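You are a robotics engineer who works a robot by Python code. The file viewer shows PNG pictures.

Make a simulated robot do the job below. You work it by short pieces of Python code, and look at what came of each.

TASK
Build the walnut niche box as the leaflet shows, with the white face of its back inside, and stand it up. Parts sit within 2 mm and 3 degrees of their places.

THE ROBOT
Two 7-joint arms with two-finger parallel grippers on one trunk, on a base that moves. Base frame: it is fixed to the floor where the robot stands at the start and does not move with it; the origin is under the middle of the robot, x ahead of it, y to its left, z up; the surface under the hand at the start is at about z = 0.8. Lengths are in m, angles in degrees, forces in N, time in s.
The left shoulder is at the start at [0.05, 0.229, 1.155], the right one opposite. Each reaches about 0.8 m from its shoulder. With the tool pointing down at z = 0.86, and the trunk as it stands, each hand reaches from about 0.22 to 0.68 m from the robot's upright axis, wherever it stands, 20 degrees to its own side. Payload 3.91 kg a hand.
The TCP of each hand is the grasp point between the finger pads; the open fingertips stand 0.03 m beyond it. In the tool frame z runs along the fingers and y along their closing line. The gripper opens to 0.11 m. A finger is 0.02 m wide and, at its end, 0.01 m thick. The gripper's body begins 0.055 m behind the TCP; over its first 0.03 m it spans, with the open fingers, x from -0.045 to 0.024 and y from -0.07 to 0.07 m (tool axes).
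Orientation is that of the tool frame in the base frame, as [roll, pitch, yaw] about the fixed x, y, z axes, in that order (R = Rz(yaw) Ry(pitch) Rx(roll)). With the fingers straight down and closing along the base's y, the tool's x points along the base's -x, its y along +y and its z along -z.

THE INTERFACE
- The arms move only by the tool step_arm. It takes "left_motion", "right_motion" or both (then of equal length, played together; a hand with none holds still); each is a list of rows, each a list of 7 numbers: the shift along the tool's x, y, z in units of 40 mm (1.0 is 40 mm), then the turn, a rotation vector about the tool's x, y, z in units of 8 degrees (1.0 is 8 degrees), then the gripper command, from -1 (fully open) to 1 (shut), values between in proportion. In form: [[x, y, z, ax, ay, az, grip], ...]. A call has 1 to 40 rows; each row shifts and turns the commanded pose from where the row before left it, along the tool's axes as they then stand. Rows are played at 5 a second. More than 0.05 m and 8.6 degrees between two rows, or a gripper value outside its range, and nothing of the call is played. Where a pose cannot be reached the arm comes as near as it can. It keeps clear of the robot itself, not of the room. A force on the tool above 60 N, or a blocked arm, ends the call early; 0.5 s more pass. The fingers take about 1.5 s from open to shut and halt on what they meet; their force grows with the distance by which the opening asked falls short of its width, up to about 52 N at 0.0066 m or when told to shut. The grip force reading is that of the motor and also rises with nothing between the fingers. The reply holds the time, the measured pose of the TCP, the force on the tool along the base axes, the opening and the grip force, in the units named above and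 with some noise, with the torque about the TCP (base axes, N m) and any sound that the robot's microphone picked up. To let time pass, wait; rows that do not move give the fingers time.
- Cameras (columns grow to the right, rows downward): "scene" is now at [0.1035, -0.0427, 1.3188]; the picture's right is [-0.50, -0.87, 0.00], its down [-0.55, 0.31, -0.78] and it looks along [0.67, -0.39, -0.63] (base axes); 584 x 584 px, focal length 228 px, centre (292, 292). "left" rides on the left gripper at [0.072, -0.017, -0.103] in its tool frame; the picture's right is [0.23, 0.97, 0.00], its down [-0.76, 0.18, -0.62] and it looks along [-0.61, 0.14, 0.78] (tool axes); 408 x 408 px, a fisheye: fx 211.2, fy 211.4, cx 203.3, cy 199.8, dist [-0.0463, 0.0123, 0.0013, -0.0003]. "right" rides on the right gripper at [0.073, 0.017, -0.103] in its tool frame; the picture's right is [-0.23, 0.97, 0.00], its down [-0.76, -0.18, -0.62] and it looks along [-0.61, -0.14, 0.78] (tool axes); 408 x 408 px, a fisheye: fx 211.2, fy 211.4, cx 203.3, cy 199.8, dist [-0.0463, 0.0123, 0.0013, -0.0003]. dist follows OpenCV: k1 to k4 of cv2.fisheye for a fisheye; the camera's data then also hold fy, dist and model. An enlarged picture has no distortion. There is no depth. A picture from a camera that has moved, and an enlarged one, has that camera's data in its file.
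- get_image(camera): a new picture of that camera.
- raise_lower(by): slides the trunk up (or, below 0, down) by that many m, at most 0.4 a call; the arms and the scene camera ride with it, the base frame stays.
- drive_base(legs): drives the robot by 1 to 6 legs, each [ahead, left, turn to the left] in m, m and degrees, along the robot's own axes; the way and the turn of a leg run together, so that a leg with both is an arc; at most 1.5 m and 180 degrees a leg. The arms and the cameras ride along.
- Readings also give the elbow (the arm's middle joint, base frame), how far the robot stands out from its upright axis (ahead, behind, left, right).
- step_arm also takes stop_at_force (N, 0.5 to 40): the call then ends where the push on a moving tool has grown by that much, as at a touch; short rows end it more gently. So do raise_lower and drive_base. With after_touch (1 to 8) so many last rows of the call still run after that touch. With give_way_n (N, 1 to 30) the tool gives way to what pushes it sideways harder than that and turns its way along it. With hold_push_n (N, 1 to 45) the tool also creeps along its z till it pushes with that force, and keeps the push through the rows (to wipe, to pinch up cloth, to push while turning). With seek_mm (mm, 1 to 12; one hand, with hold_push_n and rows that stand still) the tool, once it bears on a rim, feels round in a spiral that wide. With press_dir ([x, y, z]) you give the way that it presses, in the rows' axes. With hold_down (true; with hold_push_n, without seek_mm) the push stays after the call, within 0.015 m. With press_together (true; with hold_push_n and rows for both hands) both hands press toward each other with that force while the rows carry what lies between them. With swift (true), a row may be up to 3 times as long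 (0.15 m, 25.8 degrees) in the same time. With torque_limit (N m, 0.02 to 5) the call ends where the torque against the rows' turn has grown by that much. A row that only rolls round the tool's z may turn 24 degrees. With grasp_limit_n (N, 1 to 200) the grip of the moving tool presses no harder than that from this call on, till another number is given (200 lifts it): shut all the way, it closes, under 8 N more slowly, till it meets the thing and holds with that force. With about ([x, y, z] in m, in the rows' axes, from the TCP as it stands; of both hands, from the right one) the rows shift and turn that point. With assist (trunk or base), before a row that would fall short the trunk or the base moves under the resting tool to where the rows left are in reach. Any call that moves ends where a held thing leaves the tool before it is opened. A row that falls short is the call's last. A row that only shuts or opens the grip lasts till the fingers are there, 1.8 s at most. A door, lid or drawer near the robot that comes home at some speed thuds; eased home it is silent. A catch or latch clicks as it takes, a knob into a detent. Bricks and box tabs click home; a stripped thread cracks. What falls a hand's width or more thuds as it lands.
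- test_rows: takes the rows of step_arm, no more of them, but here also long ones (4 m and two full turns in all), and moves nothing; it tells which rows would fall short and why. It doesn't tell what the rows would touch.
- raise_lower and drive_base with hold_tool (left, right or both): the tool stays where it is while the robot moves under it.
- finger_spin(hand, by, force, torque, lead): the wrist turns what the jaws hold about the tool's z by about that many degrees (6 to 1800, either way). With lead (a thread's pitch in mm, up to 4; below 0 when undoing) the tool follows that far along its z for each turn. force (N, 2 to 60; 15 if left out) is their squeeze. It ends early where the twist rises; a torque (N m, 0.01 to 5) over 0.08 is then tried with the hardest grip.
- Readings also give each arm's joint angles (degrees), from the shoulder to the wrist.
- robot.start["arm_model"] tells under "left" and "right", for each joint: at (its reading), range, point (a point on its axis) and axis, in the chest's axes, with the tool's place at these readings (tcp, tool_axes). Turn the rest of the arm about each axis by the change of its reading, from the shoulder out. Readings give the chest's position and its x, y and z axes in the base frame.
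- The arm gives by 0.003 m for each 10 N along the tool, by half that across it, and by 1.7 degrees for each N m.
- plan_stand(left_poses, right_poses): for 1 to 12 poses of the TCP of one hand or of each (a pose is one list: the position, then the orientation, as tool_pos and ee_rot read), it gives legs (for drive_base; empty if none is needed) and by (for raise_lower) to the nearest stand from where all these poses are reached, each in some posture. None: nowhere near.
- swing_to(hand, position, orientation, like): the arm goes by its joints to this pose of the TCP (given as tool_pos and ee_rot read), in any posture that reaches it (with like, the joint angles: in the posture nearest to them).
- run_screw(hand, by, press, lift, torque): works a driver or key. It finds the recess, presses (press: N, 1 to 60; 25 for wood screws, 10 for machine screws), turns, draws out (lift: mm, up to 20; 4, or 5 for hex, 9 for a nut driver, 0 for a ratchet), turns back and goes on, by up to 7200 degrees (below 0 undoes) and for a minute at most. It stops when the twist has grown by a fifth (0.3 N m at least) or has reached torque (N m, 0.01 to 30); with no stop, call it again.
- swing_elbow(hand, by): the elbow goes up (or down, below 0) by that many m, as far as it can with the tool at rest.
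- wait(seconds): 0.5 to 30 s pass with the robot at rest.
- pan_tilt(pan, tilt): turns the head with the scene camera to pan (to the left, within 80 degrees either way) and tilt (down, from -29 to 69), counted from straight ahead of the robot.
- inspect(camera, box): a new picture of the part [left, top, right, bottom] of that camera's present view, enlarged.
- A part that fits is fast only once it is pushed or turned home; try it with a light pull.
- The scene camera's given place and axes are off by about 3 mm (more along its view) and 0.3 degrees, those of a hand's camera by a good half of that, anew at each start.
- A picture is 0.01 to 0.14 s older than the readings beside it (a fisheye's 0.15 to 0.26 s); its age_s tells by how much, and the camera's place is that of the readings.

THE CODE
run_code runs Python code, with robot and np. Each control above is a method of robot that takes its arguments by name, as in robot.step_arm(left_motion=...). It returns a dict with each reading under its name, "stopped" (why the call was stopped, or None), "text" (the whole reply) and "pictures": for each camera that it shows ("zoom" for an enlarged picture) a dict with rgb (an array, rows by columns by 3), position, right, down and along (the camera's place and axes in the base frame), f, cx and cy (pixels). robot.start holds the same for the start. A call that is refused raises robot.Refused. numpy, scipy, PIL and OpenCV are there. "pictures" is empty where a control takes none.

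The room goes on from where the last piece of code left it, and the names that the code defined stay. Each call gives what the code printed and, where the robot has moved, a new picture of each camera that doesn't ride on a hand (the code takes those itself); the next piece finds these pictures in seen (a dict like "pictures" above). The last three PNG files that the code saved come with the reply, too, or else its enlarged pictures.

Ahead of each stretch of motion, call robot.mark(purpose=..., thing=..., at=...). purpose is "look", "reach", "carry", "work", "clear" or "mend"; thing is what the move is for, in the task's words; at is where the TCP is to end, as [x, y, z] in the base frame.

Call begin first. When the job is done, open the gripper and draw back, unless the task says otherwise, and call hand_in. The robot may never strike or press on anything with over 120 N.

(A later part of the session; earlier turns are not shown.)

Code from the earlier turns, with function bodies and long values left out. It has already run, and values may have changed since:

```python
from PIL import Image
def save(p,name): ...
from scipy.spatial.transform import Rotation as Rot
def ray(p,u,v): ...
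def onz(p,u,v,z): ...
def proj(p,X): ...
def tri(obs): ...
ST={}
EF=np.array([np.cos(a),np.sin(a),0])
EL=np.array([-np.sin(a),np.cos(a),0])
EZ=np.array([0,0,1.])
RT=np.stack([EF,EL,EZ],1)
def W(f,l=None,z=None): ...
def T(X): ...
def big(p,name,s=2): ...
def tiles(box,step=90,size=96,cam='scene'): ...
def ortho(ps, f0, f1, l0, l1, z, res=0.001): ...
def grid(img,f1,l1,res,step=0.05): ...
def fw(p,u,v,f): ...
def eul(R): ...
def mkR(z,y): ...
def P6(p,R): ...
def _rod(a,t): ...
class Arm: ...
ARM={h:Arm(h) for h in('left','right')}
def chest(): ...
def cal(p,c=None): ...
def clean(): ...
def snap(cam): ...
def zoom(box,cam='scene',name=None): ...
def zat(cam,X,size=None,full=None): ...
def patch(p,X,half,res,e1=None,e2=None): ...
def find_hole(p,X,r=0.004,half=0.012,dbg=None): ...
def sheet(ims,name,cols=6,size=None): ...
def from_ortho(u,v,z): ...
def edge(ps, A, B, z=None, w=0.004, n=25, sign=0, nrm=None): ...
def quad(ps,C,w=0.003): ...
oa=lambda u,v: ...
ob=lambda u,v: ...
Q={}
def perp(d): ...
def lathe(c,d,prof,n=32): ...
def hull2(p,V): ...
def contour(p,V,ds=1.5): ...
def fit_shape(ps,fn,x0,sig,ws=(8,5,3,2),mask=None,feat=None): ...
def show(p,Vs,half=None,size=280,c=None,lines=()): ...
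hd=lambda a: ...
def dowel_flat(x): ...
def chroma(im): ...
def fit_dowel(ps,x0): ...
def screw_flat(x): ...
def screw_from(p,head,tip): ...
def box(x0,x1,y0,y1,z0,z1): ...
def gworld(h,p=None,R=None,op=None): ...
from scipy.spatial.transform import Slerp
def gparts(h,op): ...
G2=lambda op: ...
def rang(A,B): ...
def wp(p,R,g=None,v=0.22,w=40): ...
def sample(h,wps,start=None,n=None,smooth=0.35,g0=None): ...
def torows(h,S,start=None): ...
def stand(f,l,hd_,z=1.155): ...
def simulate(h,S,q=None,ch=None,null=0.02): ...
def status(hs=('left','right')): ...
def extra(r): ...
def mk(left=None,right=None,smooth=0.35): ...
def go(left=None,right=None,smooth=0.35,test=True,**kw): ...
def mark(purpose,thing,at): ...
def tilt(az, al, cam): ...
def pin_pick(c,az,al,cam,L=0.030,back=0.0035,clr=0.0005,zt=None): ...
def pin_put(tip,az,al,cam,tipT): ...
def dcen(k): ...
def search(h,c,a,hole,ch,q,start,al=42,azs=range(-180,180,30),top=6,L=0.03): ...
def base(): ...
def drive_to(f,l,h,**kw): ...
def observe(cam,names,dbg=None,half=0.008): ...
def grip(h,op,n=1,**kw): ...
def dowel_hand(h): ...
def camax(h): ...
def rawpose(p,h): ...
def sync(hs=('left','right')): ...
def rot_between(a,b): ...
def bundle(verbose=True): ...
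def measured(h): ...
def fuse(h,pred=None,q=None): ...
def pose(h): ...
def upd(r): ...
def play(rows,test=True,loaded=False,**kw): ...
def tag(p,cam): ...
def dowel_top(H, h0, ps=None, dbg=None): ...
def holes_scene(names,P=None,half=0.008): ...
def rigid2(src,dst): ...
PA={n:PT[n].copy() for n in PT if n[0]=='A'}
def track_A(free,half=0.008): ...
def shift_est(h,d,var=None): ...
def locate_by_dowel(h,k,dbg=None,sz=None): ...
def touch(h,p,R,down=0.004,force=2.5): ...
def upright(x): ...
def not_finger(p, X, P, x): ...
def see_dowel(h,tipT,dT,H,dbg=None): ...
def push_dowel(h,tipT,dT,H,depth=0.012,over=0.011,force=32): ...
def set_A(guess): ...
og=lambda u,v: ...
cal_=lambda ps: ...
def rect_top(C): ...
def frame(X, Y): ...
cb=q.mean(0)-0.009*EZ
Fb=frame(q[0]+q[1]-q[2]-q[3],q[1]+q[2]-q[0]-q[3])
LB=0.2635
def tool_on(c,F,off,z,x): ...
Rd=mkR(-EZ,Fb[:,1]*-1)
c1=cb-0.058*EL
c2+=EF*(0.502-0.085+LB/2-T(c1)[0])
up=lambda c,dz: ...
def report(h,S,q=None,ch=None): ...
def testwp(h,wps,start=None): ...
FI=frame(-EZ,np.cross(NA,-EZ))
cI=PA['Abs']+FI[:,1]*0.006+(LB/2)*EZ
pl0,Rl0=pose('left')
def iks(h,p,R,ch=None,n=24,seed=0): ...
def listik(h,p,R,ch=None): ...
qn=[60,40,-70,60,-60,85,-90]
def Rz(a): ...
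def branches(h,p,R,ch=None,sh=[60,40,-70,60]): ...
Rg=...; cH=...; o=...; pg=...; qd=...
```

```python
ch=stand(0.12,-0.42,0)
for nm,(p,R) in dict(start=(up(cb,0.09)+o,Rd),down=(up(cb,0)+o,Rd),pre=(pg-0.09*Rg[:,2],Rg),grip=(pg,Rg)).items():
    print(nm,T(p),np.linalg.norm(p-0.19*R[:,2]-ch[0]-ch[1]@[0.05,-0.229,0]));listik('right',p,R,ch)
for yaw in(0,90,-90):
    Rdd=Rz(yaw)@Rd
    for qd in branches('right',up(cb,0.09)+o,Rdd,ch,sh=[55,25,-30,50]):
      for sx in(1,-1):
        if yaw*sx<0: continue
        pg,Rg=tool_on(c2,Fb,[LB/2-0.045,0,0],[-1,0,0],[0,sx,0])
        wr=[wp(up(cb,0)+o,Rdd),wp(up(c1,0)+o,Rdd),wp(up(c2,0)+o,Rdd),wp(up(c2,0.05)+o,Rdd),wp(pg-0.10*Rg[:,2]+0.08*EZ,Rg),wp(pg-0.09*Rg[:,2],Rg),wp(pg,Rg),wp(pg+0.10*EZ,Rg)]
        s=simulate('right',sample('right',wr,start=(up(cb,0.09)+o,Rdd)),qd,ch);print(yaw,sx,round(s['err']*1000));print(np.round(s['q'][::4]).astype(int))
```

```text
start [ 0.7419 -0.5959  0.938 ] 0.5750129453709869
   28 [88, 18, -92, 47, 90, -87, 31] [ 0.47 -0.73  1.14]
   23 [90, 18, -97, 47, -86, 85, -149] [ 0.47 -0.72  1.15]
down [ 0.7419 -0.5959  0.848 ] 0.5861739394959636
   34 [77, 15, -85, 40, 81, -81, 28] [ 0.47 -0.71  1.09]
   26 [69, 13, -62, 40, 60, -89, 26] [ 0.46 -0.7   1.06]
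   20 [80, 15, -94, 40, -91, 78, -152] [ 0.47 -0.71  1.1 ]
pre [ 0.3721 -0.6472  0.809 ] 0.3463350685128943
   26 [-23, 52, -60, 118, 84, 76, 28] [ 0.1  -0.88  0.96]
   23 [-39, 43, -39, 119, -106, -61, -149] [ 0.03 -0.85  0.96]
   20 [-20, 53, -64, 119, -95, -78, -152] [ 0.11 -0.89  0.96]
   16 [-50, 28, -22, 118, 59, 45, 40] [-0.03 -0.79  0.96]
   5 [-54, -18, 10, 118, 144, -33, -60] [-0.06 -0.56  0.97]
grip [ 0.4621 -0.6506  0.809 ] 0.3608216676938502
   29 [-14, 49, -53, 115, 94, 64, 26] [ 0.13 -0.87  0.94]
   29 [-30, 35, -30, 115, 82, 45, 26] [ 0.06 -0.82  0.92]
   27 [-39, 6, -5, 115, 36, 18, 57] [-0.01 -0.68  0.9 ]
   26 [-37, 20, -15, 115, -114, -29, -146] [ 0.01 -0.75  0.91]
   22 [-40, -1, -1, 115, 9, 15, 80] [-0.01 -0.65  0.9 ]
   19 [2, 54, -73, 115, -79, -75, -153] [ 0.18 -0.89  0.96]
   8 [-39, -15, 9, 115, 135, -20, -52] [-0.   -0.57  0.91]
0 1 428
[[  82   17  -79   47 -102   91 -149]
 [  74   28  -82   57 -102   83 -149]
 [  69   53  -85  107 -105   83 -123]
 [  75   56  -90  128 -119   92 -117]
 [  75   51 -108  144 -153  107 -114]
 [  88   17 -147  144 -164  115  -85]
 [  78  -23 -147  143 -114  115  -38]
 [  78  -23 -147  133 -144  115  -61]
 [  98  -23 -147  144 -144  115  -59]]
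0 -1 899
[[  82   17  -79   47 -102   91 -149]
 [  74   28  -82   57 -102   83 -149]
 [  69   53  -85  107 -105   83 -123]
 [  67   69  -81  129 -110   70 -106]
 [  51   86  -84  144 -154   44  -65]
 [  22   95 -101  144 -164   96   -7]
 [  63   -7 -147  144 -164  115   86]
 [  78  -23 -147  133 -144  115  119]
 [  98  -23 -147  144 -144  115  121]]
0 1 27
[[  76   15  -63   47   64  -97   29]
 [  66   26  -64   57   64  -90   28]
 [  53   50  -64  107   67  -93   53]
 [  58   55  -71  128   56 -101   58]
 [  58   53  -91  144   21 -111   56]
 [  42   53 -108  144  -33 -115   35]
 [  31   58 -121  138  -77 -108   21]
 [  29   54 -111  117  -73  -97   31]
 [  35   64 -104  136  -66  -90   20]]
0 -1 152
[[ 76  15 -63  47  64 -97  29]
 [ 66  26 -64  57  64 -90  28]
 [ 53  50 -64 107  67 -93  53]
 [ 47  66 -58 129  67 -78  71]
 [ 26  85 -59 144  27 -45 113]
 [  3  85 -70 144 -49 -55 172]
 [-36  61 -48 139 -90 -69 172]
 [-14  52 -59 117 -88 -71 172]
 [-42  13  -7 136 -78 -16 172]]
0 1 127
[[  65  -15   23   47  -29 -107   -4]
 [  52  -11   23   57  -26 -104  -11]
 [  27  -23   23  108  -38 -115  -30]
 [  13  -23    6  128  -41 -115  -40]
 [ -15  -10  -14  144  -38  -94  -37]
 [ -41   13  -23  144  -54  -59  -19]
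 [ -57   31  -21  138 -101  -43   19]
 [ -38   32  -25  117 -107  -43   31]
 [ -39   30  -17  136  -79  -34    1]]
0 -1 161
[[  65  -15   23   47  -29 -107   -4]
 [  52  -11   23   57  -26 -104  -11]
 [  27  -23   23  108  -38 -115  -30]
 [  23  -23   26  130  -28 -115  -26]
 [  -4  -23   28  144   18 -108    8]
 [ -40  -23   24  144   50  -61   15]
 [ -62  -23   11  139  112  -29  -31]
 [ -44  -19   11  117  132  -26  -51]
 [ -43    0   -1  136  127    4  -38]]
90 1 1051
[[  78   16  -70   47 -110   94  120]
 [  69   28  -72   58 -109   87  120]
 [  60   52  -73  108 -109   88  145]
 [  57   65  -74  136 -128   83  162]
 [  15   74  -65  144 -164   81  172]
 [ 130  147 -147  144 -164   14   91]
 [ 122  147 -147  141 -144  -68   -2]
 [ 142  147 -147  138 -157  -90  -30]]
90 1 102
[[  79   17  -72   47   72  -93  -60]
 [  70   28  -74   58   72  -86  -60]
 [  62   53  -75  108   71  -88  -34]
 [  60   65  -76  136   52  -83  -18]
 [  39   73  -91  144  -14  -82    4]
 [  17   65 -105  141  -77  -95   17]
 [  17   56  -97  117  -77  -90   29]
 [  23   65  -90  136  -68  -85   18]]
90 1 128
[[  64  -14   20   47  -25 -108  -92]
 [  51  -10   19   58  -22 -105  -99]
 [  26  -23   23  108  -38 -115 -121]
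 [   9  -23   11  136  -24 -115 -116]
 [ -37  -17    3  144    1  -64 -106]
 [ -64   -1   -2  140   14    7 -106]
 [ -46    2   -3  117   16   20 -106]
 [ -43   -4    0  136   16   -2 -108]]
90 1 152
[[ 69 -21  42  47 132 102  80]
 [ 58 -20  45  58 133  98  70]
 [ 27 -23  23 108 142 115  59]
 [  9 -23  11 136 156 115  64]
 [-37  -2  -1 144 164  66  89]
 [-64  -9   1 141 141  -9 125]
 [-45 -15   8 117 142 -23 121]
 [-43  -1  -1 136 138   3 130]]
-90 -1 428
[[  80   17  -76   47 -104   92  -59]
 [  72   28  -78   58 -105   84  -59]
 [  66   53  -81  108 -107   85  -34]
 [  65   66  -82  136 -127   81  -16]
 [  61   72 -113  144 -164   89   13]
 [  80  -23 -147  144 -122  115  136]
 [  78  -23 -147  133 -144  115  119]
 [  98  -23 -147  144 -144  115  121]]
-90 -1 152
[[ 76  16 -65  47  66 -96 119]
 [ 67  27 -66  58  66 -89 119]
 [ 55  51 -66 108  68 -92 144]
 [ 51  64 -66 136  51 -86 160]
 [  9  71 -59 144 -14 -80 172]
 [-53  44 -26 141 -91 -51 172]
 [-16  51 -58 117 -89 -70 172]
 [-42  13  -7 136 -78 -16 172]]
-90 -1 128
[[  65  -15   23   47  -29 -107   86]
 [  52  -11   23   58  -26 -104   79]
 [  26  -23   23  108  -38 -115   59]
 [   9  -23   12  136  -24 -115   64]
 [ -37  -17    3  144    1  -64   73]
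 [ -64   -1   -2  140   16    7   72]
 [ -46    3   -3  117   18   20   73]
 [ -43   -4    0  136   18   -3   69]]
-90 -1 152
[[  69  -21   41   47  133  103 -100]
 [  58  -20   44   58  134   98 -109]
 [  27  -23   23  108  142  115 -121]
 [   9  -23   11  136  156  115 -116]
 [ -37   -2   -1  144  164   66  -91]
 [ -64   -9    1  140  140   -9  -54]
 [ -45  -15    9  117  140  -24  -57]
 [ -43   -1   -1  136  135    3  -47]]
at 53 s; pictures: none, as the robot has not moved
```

```python
def tipcorner(R): return R@np.array([0.01*np.sign(-R[2,0]),0,0.03])
def drag_wps(cs,Rt,dz=0):
    return [wp(c+(0.009+dz)*EZ-tipcorner(Rt),Rt) for c in cs]
azb=np.degrees(np.arctan2(*T(-Fb[:,0])[[1,0]]))
for stn in((0.221,-0.1025,0),(0.02,-0.33,0),(0.06,-0.25,0),(0.10,-0.20,-10)):
  ch=stand(*stn);a=stn[2];cH=ch[0]+0.40*hd(a);cH[2]=1.08;print('STAND',stn)
  for cam in(-1,):
    Rt=tilt(azb,42,cam);d=drag_wps([cb+o,c1+o,c2+o],Rt);st=(d[0]['p']+0.08*EZ,Rt)
    for qd in branches('right',*st,ch,sh=[40,15,-10,60]):
      for sx in(1,-1):
        pg,Rg=tool_on(c2,Fb,[LB/2-0.045,0,0],[-1,0,0],[0,sx,0])
        Rm=Slerp([0,1],Rot.from_matrix([Rt,Rg]))(0.6).as_matrix()
        wr=d+[wp(d[-1]['p']+0.03*EZ,Rt),wp(pg-0.09*Rg[:,2]+0.05*EZ,Rm),wp(pg-0.09*Rg[:,2],Rg),wp(pg,Rg),wp(pg+0.10*EZ,Rg)]
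        s=simulate('right',sample('right',wr,start=st),qd,ch)
        if s['err']>0.003: continue
        res=[]
        for ph in(45,90,135,180):
            FH=frame(-hd(a+90),np.cos(np.radians(ph))*hd(a)+np.sin(np.radians(ph))*EZ);pR,RR=tool_on(cH,FH,[LB/2-0.045,0,0],[-1,0,0],[0,sx,0])
            s2=simulate('right',sample('right',[wp(pR,RR)],start=(pg+0.1*EZ,Rg)),s['q'][-1],ch);res.append((ph,round(s2['err']*1000),round(s2['margin'])))
        print(' ',np.round(qd).astype(int),'sx',sx,'margin',round(s['margin']),'travel',round(s['travel']),'end',np.round(s['q'][-1]).astype(int),res)
```

```text
STAND (0.221, -0.1025, 0)
  [  17   30   25   98 -145   85  165] sx 1 margin 8 travel 630 end [-23   3  72 106 -72  64  13] [(45, 0, 18), (90, 0, 19), (135, 0, 13), (180, 0, 6)]
  [  7  56   7  98  53 -66   5] sx -1 margin 19 travel 505 end [-32   7  65 106 117 -55   8] [(45, 0, 18), (90, 0, 22), (135, 0, 15), (180, 0, 8)]
  [-38 130 -11  98 142   4 -11] sx 1 margin 9 travel 736 end [ 11 104 -98 106  90  87 -93] [(45, 0, 18), (90, 0, 22), (135, 0, 9), (180, 40, 0)]
  [-38 130 -11  98 142   4 -11] sx -1 margin 9 travel 747 end [  15  104 -102  106   90   86   87] [(45, 0, 18), (90, 0, 22), (135, 0, 19), (180, 0, 10)]
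  [ 72 -11  87  98 149  88  96] sx -1 margin 0 travel 628 end [130  71 127 106 103 105  89] [(45, 431, 0), (90, 480, 0), (135, 480, 0), (180, 480, 0)]
STAND (0.02, -0.33, 0)
  [ 51  15 -19  63  17 -69  13] sx 1 margin 9 travel 620 end [-22  47 -11 122 -61 -33   9] [(45, 3, 0), (90, 3, 0), (135, 2, 0), (180, 2, 0)]
  [ 51  15 -19  63  17 -69  13] sx -1 margin 13 travel 703 end [-17  -5  21 122  55 -23  39] [(45, 0, 20), (90, 0, 21), (135, 0, 21), (180, 0, 20)]
STAND (0.06, -0.25, 0)
  [ 45  27 -17  74  27 -71   9] sx 1 margin 11 travel 728 end [-35  29  18 121 -49  -3  -7] [(45, 0, 20), (90, 0, 23), (135, 0, 23), (180, 0, 11)]
  [ 45  27 -17  74  27 -71   9] sx -1 margin 18 travel 717 end [-36  31  17 121 111   5  15] [(45, 0, 20), (90, 0, 24), (135, 0, 18), (180, 0, 8)]
STAND (0.1, -0.2, -10)
  [  46   12   -4   69 -162   74  172] sx 1 margin 0 travel 620 end [ -30   41   12  115 -137   -4   88] [(45, 7, 0), (90, 5, 0), (135, 3, 0), (180, 3, 0)]
  [ 49  24 -23  69  32 -68   4] sx 1 margin 16 travel 691 end [-29  37  14 115 -31   4 -20] [(45, 0, 24), (90, 0, 28), (135, 0, 29), (180, 0, 24)]
  [ 49  24 -23  69  32 -68   4] sx -1 margin 25 travel 664 end [-27  29  18 115 104 -11  20] [(45, 0, 24), (90, 0, 28), (135, 0, 26), (180, 0, 15)]
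  [ 51 -11  31  69 -10 -75 -32] sx -1 margin 1 travel 471 end [ 13 -21  63 115  66 -75  12] [(45, 0, 3), (90, 0, 2), (135, 0, 1), (180, 1, 0)]
at 53 s; pictures: none, as the robot has not moved
```

```python
def swing(h,p,R,like,check=True):
    A=ARM[h];c,C=chest();q0=np.array(ST[h+'_joint angles']);q1,e=A.ik(C.T@(p-c),C.T@R,like,null=0)
    path=[A.fk(q0+(q1-q0)*s) for s in np.linspace(0,1,11)]
    print('swing tcp',np.round([T(c+C@x[0]) for x in path[::2]],2).tolist())
    r=upd(robot.swing_to(hand=h,position=[float(x) for x in p],orientation=[float(x) for x in eul(R)],like=[float(x) for x in q1]));extra(r);fuse(h);return r
Rt=tilt(azb,42,-1);d=drag_wps([cb+o,c1+o,c2+o],Rt)
mark('reach','bottom board',d[0]['p'])
swing('right',d[0]['p']+0.07*EZ,Rt,[7,56,7,98,53,-66,5]);status(['right'])
go(right=[wp(d[0]['p']+0.008*EZ,Rt,G2(0.075),v=0.12)])
go(right=[wp(d[0]['p']-0.008*EZ,Rt,v=0.015)],smooth=0,stop_at_force=10);status(['right']);print(T(d[0]['p']))
```

```text
swing tcp [[0.59, -0.41, 1.1], [0.64, -0.36, 1.15], [0.71, -0.42, 1.24], [0.76, -0.57, 1.23], [0.76, -0.66, 1.09], [0.73, -0.6, 0.92]]
right T [ 728.4 -595.3  916.6] z [ 0.668 -0.023 -0.744] x [-0.743  0.03  -0.669] F [-0.6 -0.2  0. ] M [ 0.03 -0.03 -0.01] w 0.1099 gf 0.0 q [8, 55, 6, 97, 53, -65, 4] el [ 0.31 -0.58  0.98]
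>>  stopped in row 6 (right hand): the force on the tool changed by as much as was asked; the commanded pose now lies on the row's line, as far along as the tool got
right T [ 728.4 -595.3  846.2] z [ 0.675 -0.03  -0.737] x [-0.737  0.026 -0.676] F [-0.2  0.9  2.9] M [-0.1  -0.04 -0.03] w 0.0752 gf 0.0 q [4, 50, 4, 91, 49, -55, 0] el [ 0.3  -0.56  0.96]
[ 0.7293 -0.5954  0.847 ]
at 61 s; pictures: scene
```

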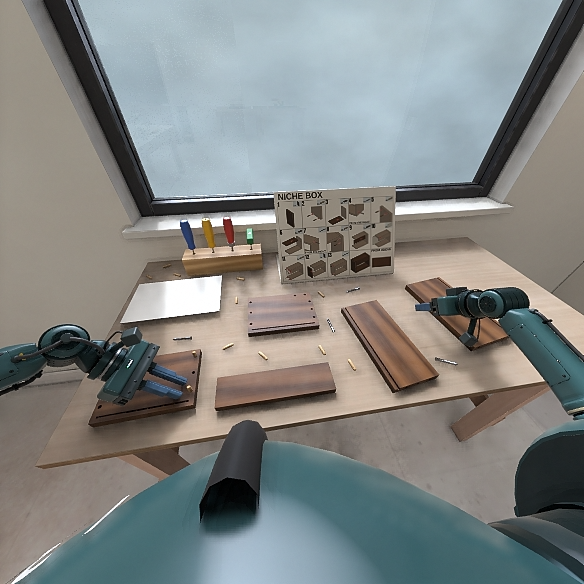

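```python
p0,R0=pose('right')
mark('carry','bottom board',p0-0.06*EL)
go(right=[wp(p0-0.004*EZ,R0,v=0.02),wp(p0-0.004*EZ-0.058*EL,R0,v=0.06)],smooth=0.2,loaded=True);status(['right'])
ps=[zat('scene',W(f,-0.64,0.818),size=110) for f in(0.62,0.76,0.88)]
img=ortho(ps,0.52,0.93,-0.78,-0.48,0.818,0.0005);clean();Image.fromarray(grid(img,0.93,-0.48,0.0005,0.04)).save('a.png')
```

```text
right T [ 728.4 -653.3  842.2] z [ 0.675 -0.03  -0.737] x [-0.737  0.026 -0.676] F [-0.8  4.9 10. ] M [-0.29 -0.09  0.04] w 0.0749 gf 0.0 q [6, 53, 6, 81, 59, -52, -11] el [ 0.31 -0.58  0.97]
at 62 s; pictures: scene, a.png
```

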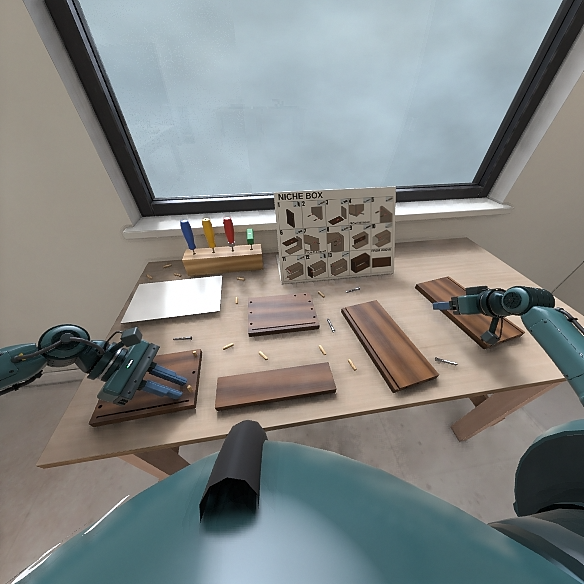

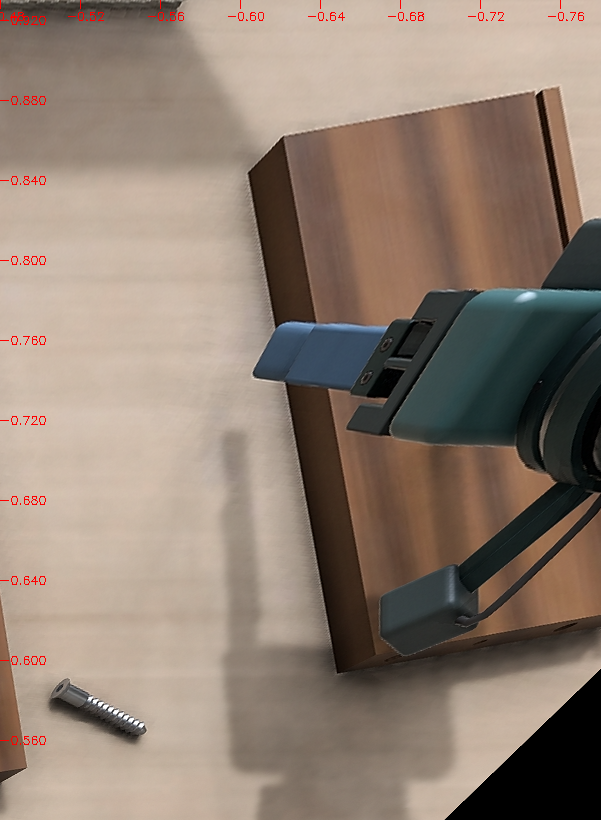

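```python
def fit_board(ps,c,F,dims,sig=(.004,.004,3),ws=(10,6,3,2),mask=None):
    # board lying flat: fit x,y,yaw of its whole outline
    V=box(-dims[0]/2,dims[0]/2,-dims[1]/2,dims[1]/2,-dims[2]/2,dims[2]/2)
    fn=lambda x:c+W(x[0],x[1],0)+V@(Rz(x[2])@F).T
    x,e=fit_shape(ps,fn,[0,0,0],sig,ws=ws,mask=mask);return c+W(x[0],x[1],0),Rz(x[2])@F,fn(x),e
oq=lambda u,v:W(0.93-v*0.0005,-0.48-u*0.0005,0.818)
fl,fr,nl=oq(285,136),oq(558,87),oq(373,654)
Fb=frame(nl-fl,fr-fl);cb=fl+Fb[:,0]*LB/2+Fb[:,1]*0.07-0.009*EZ;print(T(cb),T(Fb.T))
azb=np.degrees(np.arctan2(*T(-Fb[:,0])[[1,0]]));Rt=tilt(azb,42,-1);o=Fb[:,0]*0.012
c2=cb+0.035*EL;c2+=EF*(0.503-0.082-T(c2+Fb[:,0]*LB/2)[0]);print(T(c2),'corners',T(c2+Fb[:,0]*LB/2+0.07*Fb[:,1]),T(c2+Fb[:,0]*LB/2-0.07*Fb[:,1]),T(c2-Fb[:,0]*LB/2-0.07*Fb[:,1]))
d=drag_wps([cb+o,c2+o],Rt)
pg,Rg=tool_on(c2,Fb,[LB/2-0.04,0,0],[-1,0,0],[0,-1,0]);Rm=Slerp([0,1],Rot.from_matrix([Rt,Rg]))(0.6).as_matrix()
cH=W(0.62,-0.10,1.08);FH=frame(-EL,EZ);pR,RR=tool_on(cH,FH,[LB/2-0.04,0,0],[-1,0,0],[0,-1,0])
p0,R0=pose('right')
wr=[wp(p0+0.015*EZ,R0),wp(d[0]['p']+0.012*EZ,Rt)]+d+[wp(d[-1]['p']+0.03*EZ,Rt),wp(pg-0.09*Rg[:,2]+0.05*EZ,Rm),wp(pg-0.09*Rg[:,2],Rg),wp(pg,Rg),wp(pg+0.10*EZ,Rg),wp(pR,RR)]
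report('right',sample('right',wr));testwp('right',wr)
```

```text
[ 0.7438 -0.7136  0.809 ] [[-0.9859 -0.1675  0.    ]
 [ 0.1675 -0.9859  0.    ]
 [ 0.      0.      1.    ]]
[ 0.5509 -0.6786  0.809 ] corners [ 0.4327 -0.7697  0.809 ] [ 0.4093 -0.6316  0.809 ] [ 0.6691 -0.5875  0.809 ]
right n 41 err 0.0 margin 24 elbow z min 0.85 q end [21, 16, 0, 114, 104, -84, -46]
right every row is in reach
at 62 s; pictures: scene
```

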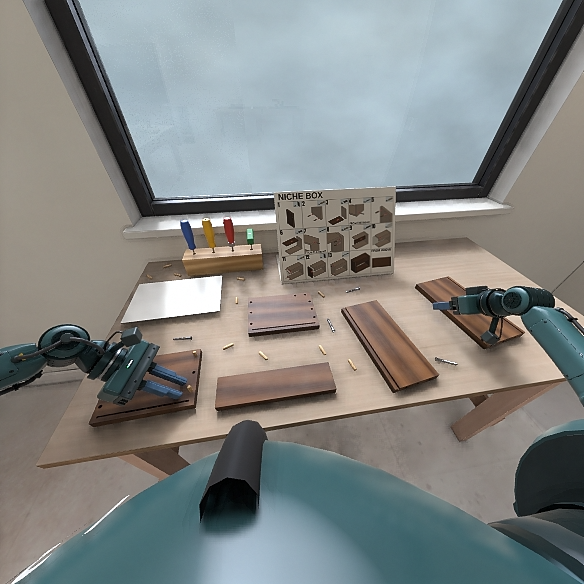

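```python
mark('mend','bottom board',d[0]['p'])
go(right=[wp(p0+0.018*EZ,R0,v=0.08),wp(d[0]['p']+0.014*EZ,Rt,v=0.12),wp(d[0]['p']+0.003*EZ,Rt,v=0.05)],smooth=0.2)
mark('carry','bottom board',d[1]['p'])
go(right=[wp(d[0]['p']-0.005*EZ,Rt,v=0.02)],smooth=0.1,loaded=True);print(np.round(T(ST['right_force']),1),ST['right_wrist_torque'])
go(right=[wp(d[1]['p']-0.005*EZ,Rt,v=0.09)],smooth=0.3,loaded=True);status(['right'])
ps=[zat('scene',W(f,-0.68,0.818),size=110) for f in(0.45,0.55,0.66)]
img=ortho(ps,0.36,0.75,-0.82,-0.52,0.818,0.0005);clean();Image.fromarray(grid(img,0.75,-0.52,0.0005,0.04)).save('a.png')
```

```text
[-2.8  0.6  7.1] [0.12, -0.11, 0.04]
right T [ 526.6 -682.7  842. ] z [ 0.66   0.112 -0.743] x [-0.733 -0.124 -0.669] F [ 5.5 -1.5 12.1] M [ 0.27 -0.27 -0.1 ] w 0.0753 gf 0.1 q [-38, 43, 49, 96, 84, -60, -44] el [ 0.15 -0.55  0.98]
at 68 s; pictures: scene, a.png
```

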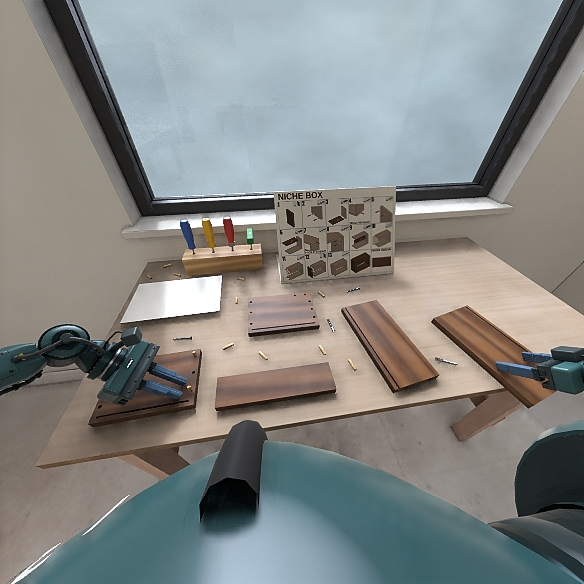

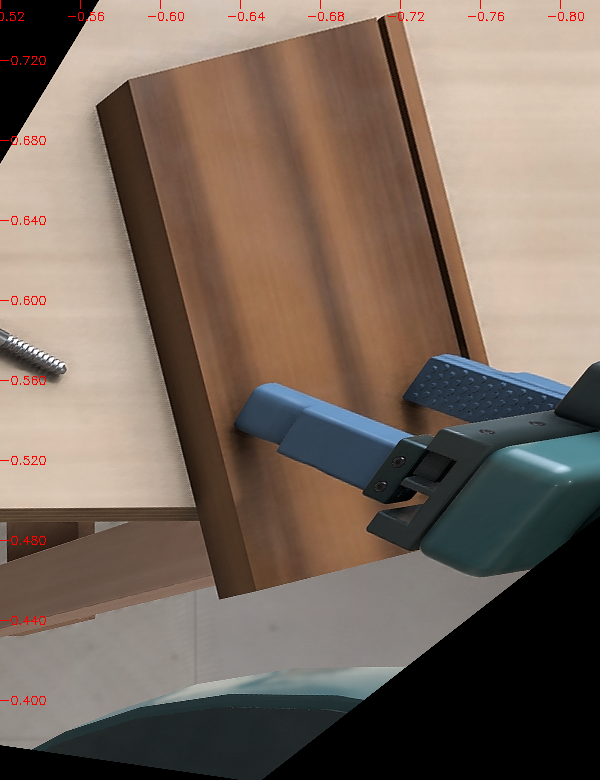

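```python
oq=lambda u,v:W(0.75-v*0.0005,-0.52-u*0.0005,0.818)
fl,fr,nl=oq(128,79),oq(400,13),oq(253,590)
Fb=frame(nl-fl,fr-fl);cb=fl+Fb[:,0]*LB/2+Fb[:,1]*0.07-0.009*EZ;print(T(cb),T(Fb.T))
azb=np.degrees(np.arctan2(*T(-Fb[:,0])[[1,0]]));Rt=tilt(azb,42,-1)
c2=cb-0.052*EF;d=drag_wps([cb,c2],Rt);p0,R0=pose('right')
mark('mend','bottom board',d[1]['p'])
go(right=[wp(p0+0.016*EZ,R0,v=0.08),wp(d[0]['p']+0.011*EZ,Rt,v=0.12),wp(d[0]['p']+0.002*EZ,Rt,v=0.05)],smooth=0.2)
go(right=[wp(d[0]['p']-0.009*EZ,Rt,v=0.025),wp(d[1]['p']-0.009*EZ-0.003*EF,Rt,v=0.05)],smooth=0.1,loaded=True);status(['right'])
ps=[zat('scene',W(f,-0.68,0.818),size=110) for f in(0.45,0.55,0.66)]
img=ortho(ps,0.36,0.75,-0.82,-0.52,0.818,0.0005);clean();Image.fromarray(grid(img,0.75,-0.52,0.0005,0.04)).save('a.png')
```

```text
[ 0.5992 -0.6833  0.809 ] [[-0.9714 -0.2376  0.    ]
 [ 0.2376 -0.9714  0.    ]
 [ 0.      0.      1.    ]]
right T [ 531.9 -686.3  838. ] z [ 0.65   0.159 -0.743] x [-0.722 -0.177 -0.669] F [ 7.1 -1.  15. ] M [ 0.31 -0.31 -0.14] w 0.0753 gf 0.1 q [-36, 46, 48, 92, 88, -62, -50] el [ 0.15 -0.56  0.98]
at 71 s; pictures: scene, a.png
```

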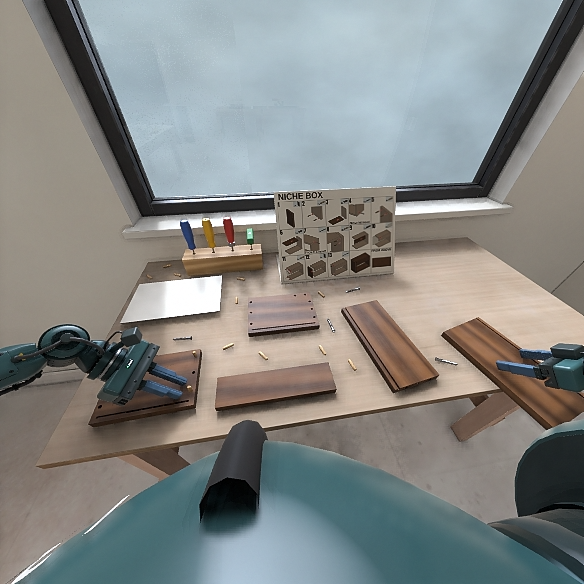

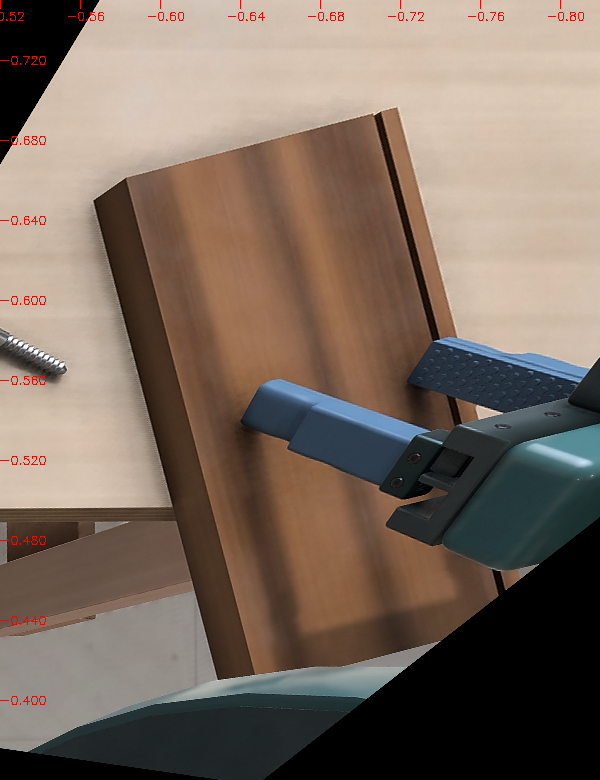

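```python
OB={}
def obox(name,c,F,dims): OB[name]=(np.array(c,float),F,np.array(dims,float)/2)
def tbox(name,f0,f1,l0,l1,z0,z1): obox(name,W((f0+f1)/2,(l0+l1)/2,(z0+z1)/2),RT,[f1-f0,l1-l0,z1-z0])
tbox('table',0.499,1.155,-1.05,0.34,0.775,0.800);tbox('apron',0.53,1.12,-1.0,0.325,0.68,0.775)
tbox('rack',1.04,1.11,-0.107,0.17,0.8,0.87);tbox('drivers',1.057,1.093,-0.024,0.15,0.87,0.995);tbox('key',1.035,1.115,-0.083,-0.06,0.87,0.936)
tbox('leaflet',0.94,1.10,-0.59,-0.16,0.8,1.10);tbox('wall',1.20,1.4,-2,2,0,2.2);tbox('sill',1.16,1.25,-1.5,0.40,0.89,0.935)
def flat(name):
    q=Q[name]+0.001*EF;F=frame(q[1]-q[0],q[3]-q[0]);t=q[0][2]-0.8;obox(name,q.mean(0)-t/2*EZ,F,[np.linalg.norm(q[1]-q[0]),np.linalg.norm(q[3]-q[0]),t])
for n in('B','rail','top','back'): flat(n)
def dense(V):
    if len(V)==8:
        E=[(i,j) for i in range(8) for j in range(i) if bin(i^j).count('1')==1];return np.vstack([V[i]+(V[j]-V[i])*np.linspace(0,1,7)[:,None] for i,j in E])
    n=len(V)//2;return np.vstack([V,(V[:n]+V[n:])/2])
PN=['finger','finger','finger','finger','body','body','camera','ring','wrist']
def bdist(P,b):
    d=np.abs((P-b[0])@b[1])-b[2];return np.linalg.norm(np.maximum(d,0),axis=1)+np.minimum(d.max(1),0)
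def clear(h,S,sim=None,ch=None,held=None,skip=(),lim=0.03,start=None):
    out={};c,C=ch or chest()
    for i,(p,R,g) in enumerate(S):
        parts=[(n,p+dense(V)@R.T,0) for n,V in zip(PN,gparts(h,max(0.11*(1-g)/2,0.006)))]
        if held is not None: parts+=[('held',p+dense(V)@R.T,0) for V in held]
        if sim is not None:
            P=c+ARM[h].fk(sim['q'][i])[2]@C.T;t=np.linspace(0,1,10)[:,None]
            parts+=[('forearm',P[3]+(P[5]-P[3])*t,0.045),('upperarm',P[1]+(P[3]-P[1])*t,0.06)]
        for n,X,r in parts:
            for k,b in OB.items():
                if k in skip or (n,k) in skip: continue
                dd=bdist(X,b).min()-r
                if dd<lim and dd<out.get((n,k),(9,))[0]: out[(n,k)]=(dd,i)
    print(h,'clear:',', '.join('%s-%s %.0f@%d'%(n,k,v[0]*1000,v[1]) for (n,k),v in sorted(out.items(),key=lambda kv:kv[1][0])) or 'all > %d'%(lim*1000));return out
def check(h,wps,start=None,q=None,ch=None,g0=None,**kw):
    S=sample(h,wps,start=start,g0=g0);s=report(h,S,q,ch);clear(h,S,s,ch,**kw);return s
oq=lambda u,v:W(0.75-v*0.0005,-0.52-u*0.0005,0.818)
fl,fr,nl=oq(127,177),oq(398,107),oq(253,673)
Fb=frame(nl-fl,fr-fl);cb=fl+Fb[:,0]*LB/2+Fb[:,1]*0.07-0.009*EZ;print(T(cb),T(Fb.T));obox('bot',cb,Fb,[LB,.14,.018])
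pg,Rg=tool_on(cb,Fb,[LB/2-0.04,0,0],[-1,0,0],[0,-1,0]);Rm=Slerp([0,1],Rot.from_matrix([Rt,Rg]))(0.55).as_matrix()
p0,R0=pose('right')
wr=[wp(p0+0.04*EZ,R0,v=0.1),wp(pg-0.09*Rg[:,2]+0.06*EZ,Rm,G2(0.05)),wp(pg-0.09*Rg[:,2],Rg)]
check('right',wr+[wp(pg,Rg)]);testwp('right',wr+[wp(pg,Rg)])
```

```text
[ 0.551  -0.6838  0.809 ] [[-0.9692 -0.2462  0.    ]
 [ 0.2462 -0.9692  0.    ]
 [ 0.      0.      1.    ]]
right n 19 err 0.0 margin 20 elbow z min 0.9 q end [-20, 27, 61, 59, 123, -83, -15]
right clear: finger-bot -3@0, finger-table 5@18, body-bot 15@18
right every row is in reach
at 71 s; pictures: scene
```

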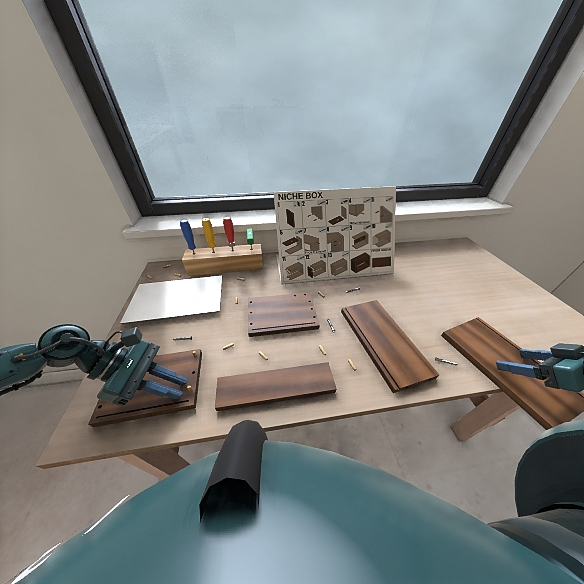

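```python
wr=[wp(p0+0.06*EZ,R0,v=0.12),wp(pg-0.09*Rg[:,2]+0.07*EZ,Rm,G2(0.05)),wp(pg-0.09*Rg[:,2],Rg)]
S=sample('right',wr);clear('right',S[2:])
cH=W(0.62,-0.10,1.08);FH=frame(-EL,EZ)
pL,RL=tool_on(cH,FH,[-LB/2+0.052,0,0],[1,0,0],[0,1,0]);pl0,Rl0=pose('left')
wl=[wp(pl0+0.05*EZ,Rl0,v=0.12),wp(pL+0.12*EL,RL,G2(0.045))]
mark('reach','bottom board',pg)
go(left=wl,right=wr);upd(robot.wait(seconds=0.5));status()
pr=snap('right');V=cb+box(-LB/2,LB/2,-.07,.07,-.009,.009)@Fb.T
pz=zat('right',cb+Fb[:,0]*LB/2,size=200)
HB=[lathe(cb+Fb[:,0]*LB/2+Fb[:,1]*(0.07-b),Fb[:,0],[(0,r)]) for b,r in((.032,.004),(.076,.0025),(.120,.004))]
clean();sheet([show(pz,[V]+HB,half=204,size=700,c=(204,204))],'a.png')
```

```text
right clear: finger-bot 21@12
left T [ 621.4  100.1 1079.5] z [ 0.001 -1.     0.003] x [0.003 0.003 1.   ] F [-0.4 -0.5 -0.1] M [ 0.04 -0.01  0.02] w 0.0446 gf 0.0 q [59, 76, -68, 108, -6, 59, -96] el [0.36 0.42 1.11]
right T [ 374.5 -729.3  809.1] z [ 0.967  0.253 -0.004] x [-0.253  0.967  0.   ] F [0.  0.2 0. ] M [ 0.02 -0.01  0.01] w 0.0504 gf 0.1 q [-29, 31, 64, 49, 131, -93, -20] el [ 0.15 -0.5   0.93]
at 76 s; pictures: scene, a.png
```

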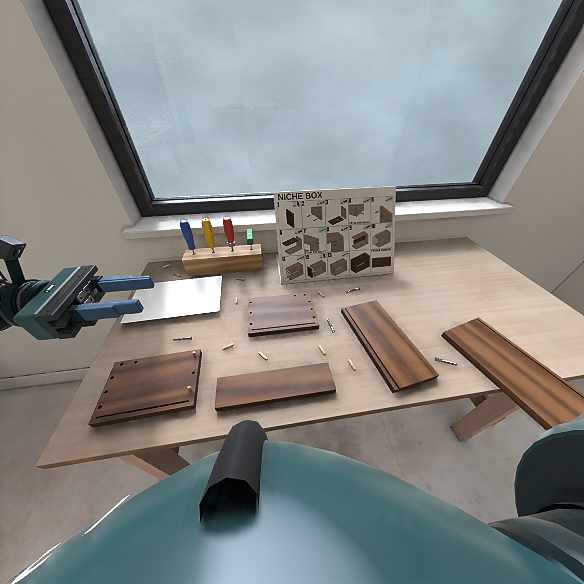

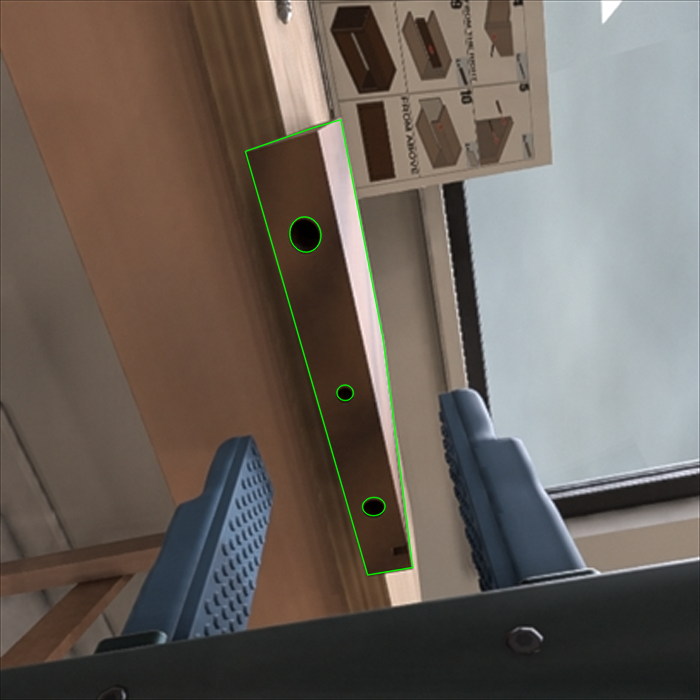

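```python
mark('reach','bottom board',pg)
go(right=[wp(pg,Rg,v=0.1)]);grip('right',None,grasp_limit_n=200);status(['right'])
p1,R1=pose('right');HELD={'right':(R1.T@(cb-p1),R1.T@Fb)};del OB['bot']
def heldV(h,dims):
    c,F=HELD[h];return c+box(-dims[0]/2,dims[0]/2,-dims[1]/2,dims[1]/2,-dims[2]/2,dims[2]/2)@F.T
def tool_for(h,c,F):
    ct,Ft=HELD[h];R=F@Ft.T;return c-R@ct,R
def held_pose(h):
    p,R=pose(h);return p+R@HELD[h][0],R@HELD[h][1]
DB=[LB,.14,.018]
pR,RR=tool_for('right',cH,FH)
wr=[wp(p1+0.12*EZ,R1,v=0.15),wp(pR-0.10*EL,RR),wp(pR-0.012*EL,RR,v=0.12)]
check('right',wr,held=[heldV('right',DB)],lim=0.02)
mark('carry','bottom board',pR)
go(right=wr);upd(robot.wait(seconds=0.5));status()
c,F=held_pose('right');V=c+box(-LB/2,LB/2,-.07,.07,-.009,.009)@F.T
ps=zat('scene',c,size=260);pz=zat('left',c-F[:,0]*LB/2,size=200)
clean();sheet([show(ps,[V],half=292,size=600,c=(292,292)),show(pz,[V],half=204,size=600,c=(204,204))],'a.png')
```

```text
right T [ 462.1 -706.3  808.9] z [ 0.97   0.243 -0.005] x [-0.243  0.97  -0.001] F [ 0.6 -0.6  0.2] M [ 0.03  0.2  -0.01] w 0.0178 gf 52.3 q [-22, 28, 59, 60, 126, -81, -15] el [ 0.18 -0.48  0.91]
right n 24 err 0.0 margin 23 elbow z min 0.87 q end [21, 20, -1, 114, 108, -81, -47]
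right clear: finger-table 7@0, held-table 9@0
left T [ 621.4  100.1 1079.5] z [ 0.001 -1.     0.003] x [0.003 0.003 1.   ] F [-1.   0.1 -1.3] M [-0.02 -0.03  0.01] w 0.0446 gf 0.0 q [59, 76, -68, 108, -6, 59, -96] el [0.36 0.43 1.12]
right T [ 619.4 -204.  1082.4] z [ 0.     1.    -0.004] x [ 0.01  -0.004 -1.   ] F [ 1.5 -1.1 -4.2] M [-0.38 -0.01  0.  ] w 0.0178 gf 52.1 q [21, 16, 2, 115, 105, -86, -45] el [ 0.4  -0.41  0.88]
at 85 s; pictures: scene, a.png
```

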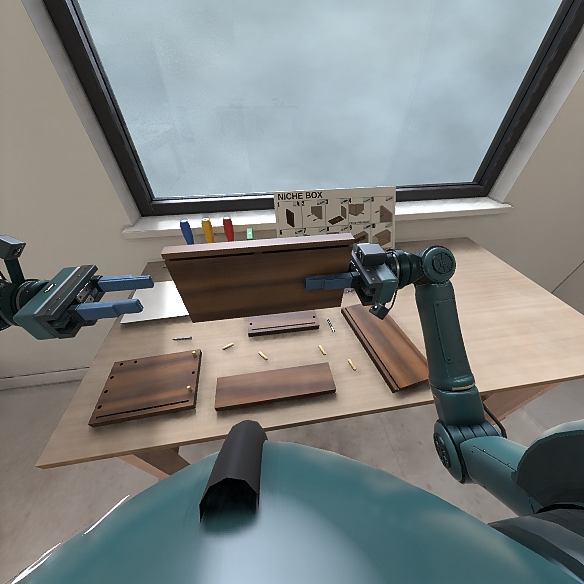

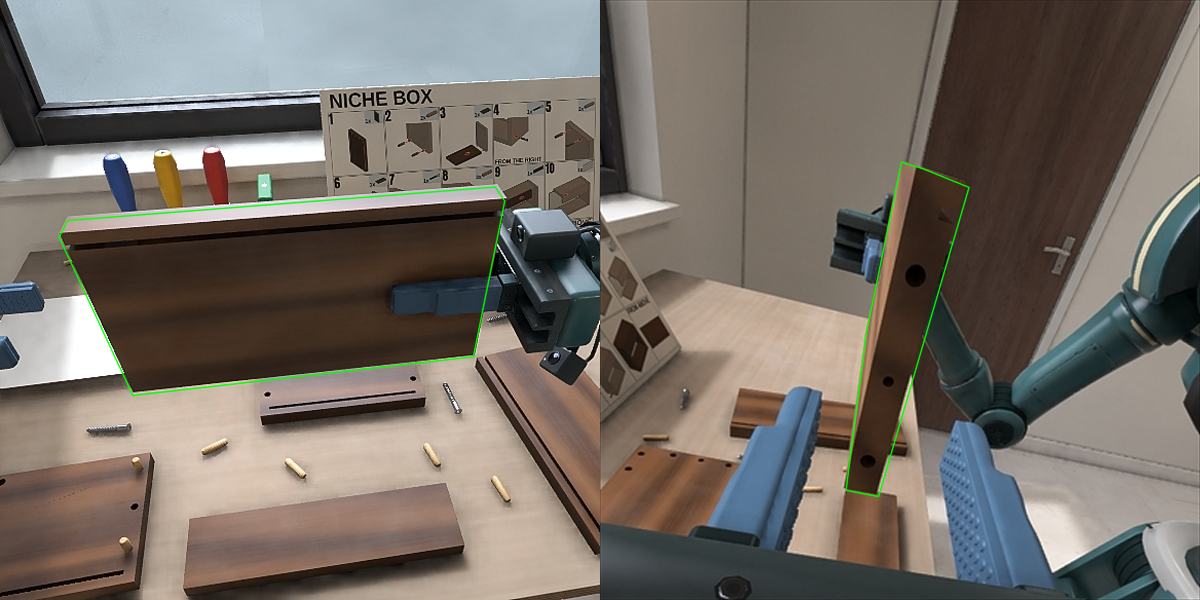

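```python
def boxV(c,F,d): return c+box(-d[0]/2,d[0]/2,-d[1]/2,d[1]/2,-d[2]/2,d[2]/2)@F.T
def fit6(ps,c,F,dims,sig=[.002]*3+[.01]*3,ws=(5,3,2),mask=None):
    fn=lambda x:boxV(c+x[:3],Rot.from_rotvec(x[3:]).as_matrix()@F,dims)
    x,e=fit_shape(ps,fn,np.zeros(6),sig,ws=ws,mask=mask);print('fit shift',np.round(T(x[:3])*1000,1),'rot',np.round(np.degrees(T(x[3:])),2),'e',round(e,2))
    return c+x[:3],Rot.from_rotvec(x[3:]).as_matrix()@F
c,F=fit6([ps,pz],c,F,DB);p1,R1=pose('right');HELD['right']=(R1.T@(c-p1),R1.T@F)
pL,RL=tool_on(c,F,[-LB/2+0.052,-0.005,0],[1,0,0],[0,1,0])
mark('reach','bottom board',pL)
go(left=[wp(pL-0.09*RL[:,2],RL,v=0.1),wp(pL,RL,v=0.1)]);print(np.round(T(ST['left_force']),1))
grip('left',None,grasp_limit_n=200);status()
p2,R2=pose('left');HELD['left']=(R2.T@(c-p2),R2.T@F)
```

```text
fit shift [ 0.7 -0.6  2. ] rot [-0.04  0.06 -0.32] e 0.04
[0.1 0.4 1.1]
left T [ 618.3  -33.7 1078.8] z [-0.001 -1.     0.   ] x [-0.008  0.     1.   ] F [2.2 0.6 0.2] M [-0.04  0.06  0.23] w 0.0177 gf 51.8 q [62, 60, -71, 116, -16, 36, -89] el [0.43 0.39 1.08]
right T [ 619.4 -204.  1082.4] z [ 0.     1.    -0.004] x [ 0.01  -0.004 -1.   ] F [-2.   0.3 -3.6] M [-0.32 -0.08  0.24] w 0.0178 gf 52.0 q [21, 16, 2, 115, 106, -86, -45] el [ 0.4  -0.41  0.88]
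at 88 s; pictures: scene
```

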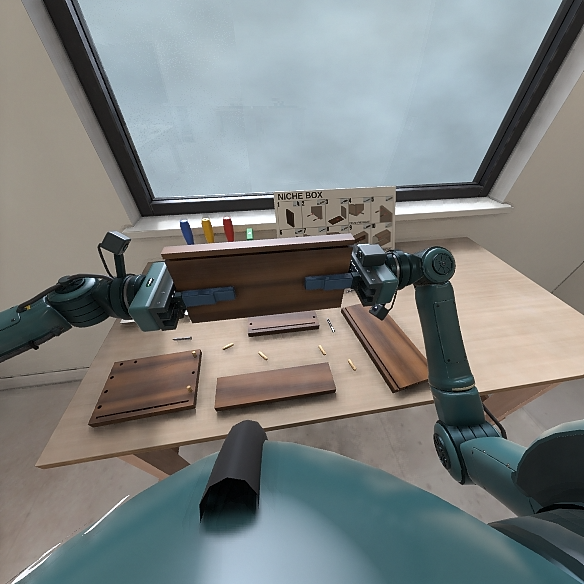

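```python
track_A([n for n in PA if n not in('Ab2','Ab1')])
def A_frame():
    Z=PA['At1']-PA['Ab1'];Z/=np.linalg.norm(Z);Y=np.cross(Z,-EZ);return PA['Ab1']+0.032*Y-0.009*Z,Y,Z   # back-bottom corner of the inner face, toward the back, toward the top
O,Y,Z=A_frame();print(T(Y),T(Z),T(O-0.12*Y+0.009*Z-PA['Ab2']))
obox('A',O-0.07*Y+0.1*Z-0.009*EZ,frame(Z,Y),[.2,.14,.018])
FI=frame(-EZ,Y);cI=O-0.07*Y+0.009*Z+LB/2*EZ
pI,RI=tool_for('left',cI+0.026*EZ,FI);p1,R1=pose('right');pl0,Rl0=pose('left')
mark('clear','bottom board',p1-0.11*R1[:,2])
grip('right',0.04);go(right=[wp(p1-0.11*R1[:,2],R1,v=0.15)])
wl=[wp(pI+0.04*EZ,RI),wp(pI,RI,v=0.08)];check('left',wl,held=[heldV('left',DB)],lim=0.02)
mark('carry','bottom board',pI-0.026*EZ)
go(left=wl);upd(robot.wait(seconds=0.5));status(['left']);print(T(pI))
c,F=held_pose('left');ps=zat('scene',c,size=200);pl_=zat('scene',c+F[:,0]*LB/2,size=96);pz=zat('left',c+F[:,0]*LB/2,size=140)
c,F=fit6([ps,pl_],c,F,DB)
DV=[lathe(PA[n],EZ,[(0,.004),(.0165,.004),(.018,.0028)]) for n in('Ab1','Ab2')]
clean();sheet([show(q,[boxV(c,F,DB)]+DV,half=q['rgb'].shape[0]/2,size=500,c=[q['rgb'].shape[0]/2]*2) for q in(ps,pl_,pz)],'a.png')
```

```text
A seen ['Abs', 'Ar1', 'Ar2', 'At1', 'At2', 'Ats'] err 0.02 moved [ 0.01 -0.04  0.  ] turn -0.0
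[-0.999  -0.0456  0.    ] [-0.0456  0.999   0.    ] [-0.      0.0001  0.    ]
left n 20 err 0.0 margin 15 elbow z min 1.08 q end [104, 47, -90, 112, -78, 96, -111]
left clear: all > 20
left T [ 631.1   75.7 1053.8] z [ 0.011 -0.003 -1.   ] x [-0.999 -0.047 -0.011] F [-0.1  0.3 -3.8] M [ 0.02 -0.01  0.02] w 0.0177 gf 51.6 q [101, 46, -86, 112, -79, 97, -110] el [0.49 0.34 1.2 ]
[0.632  0.0765 1.0549]
fit shift [-0.2  0.9  0.1] rot [-0.06 -0.43  0.14] e 0.01
at 96 s; pictures: scene, a.png
```

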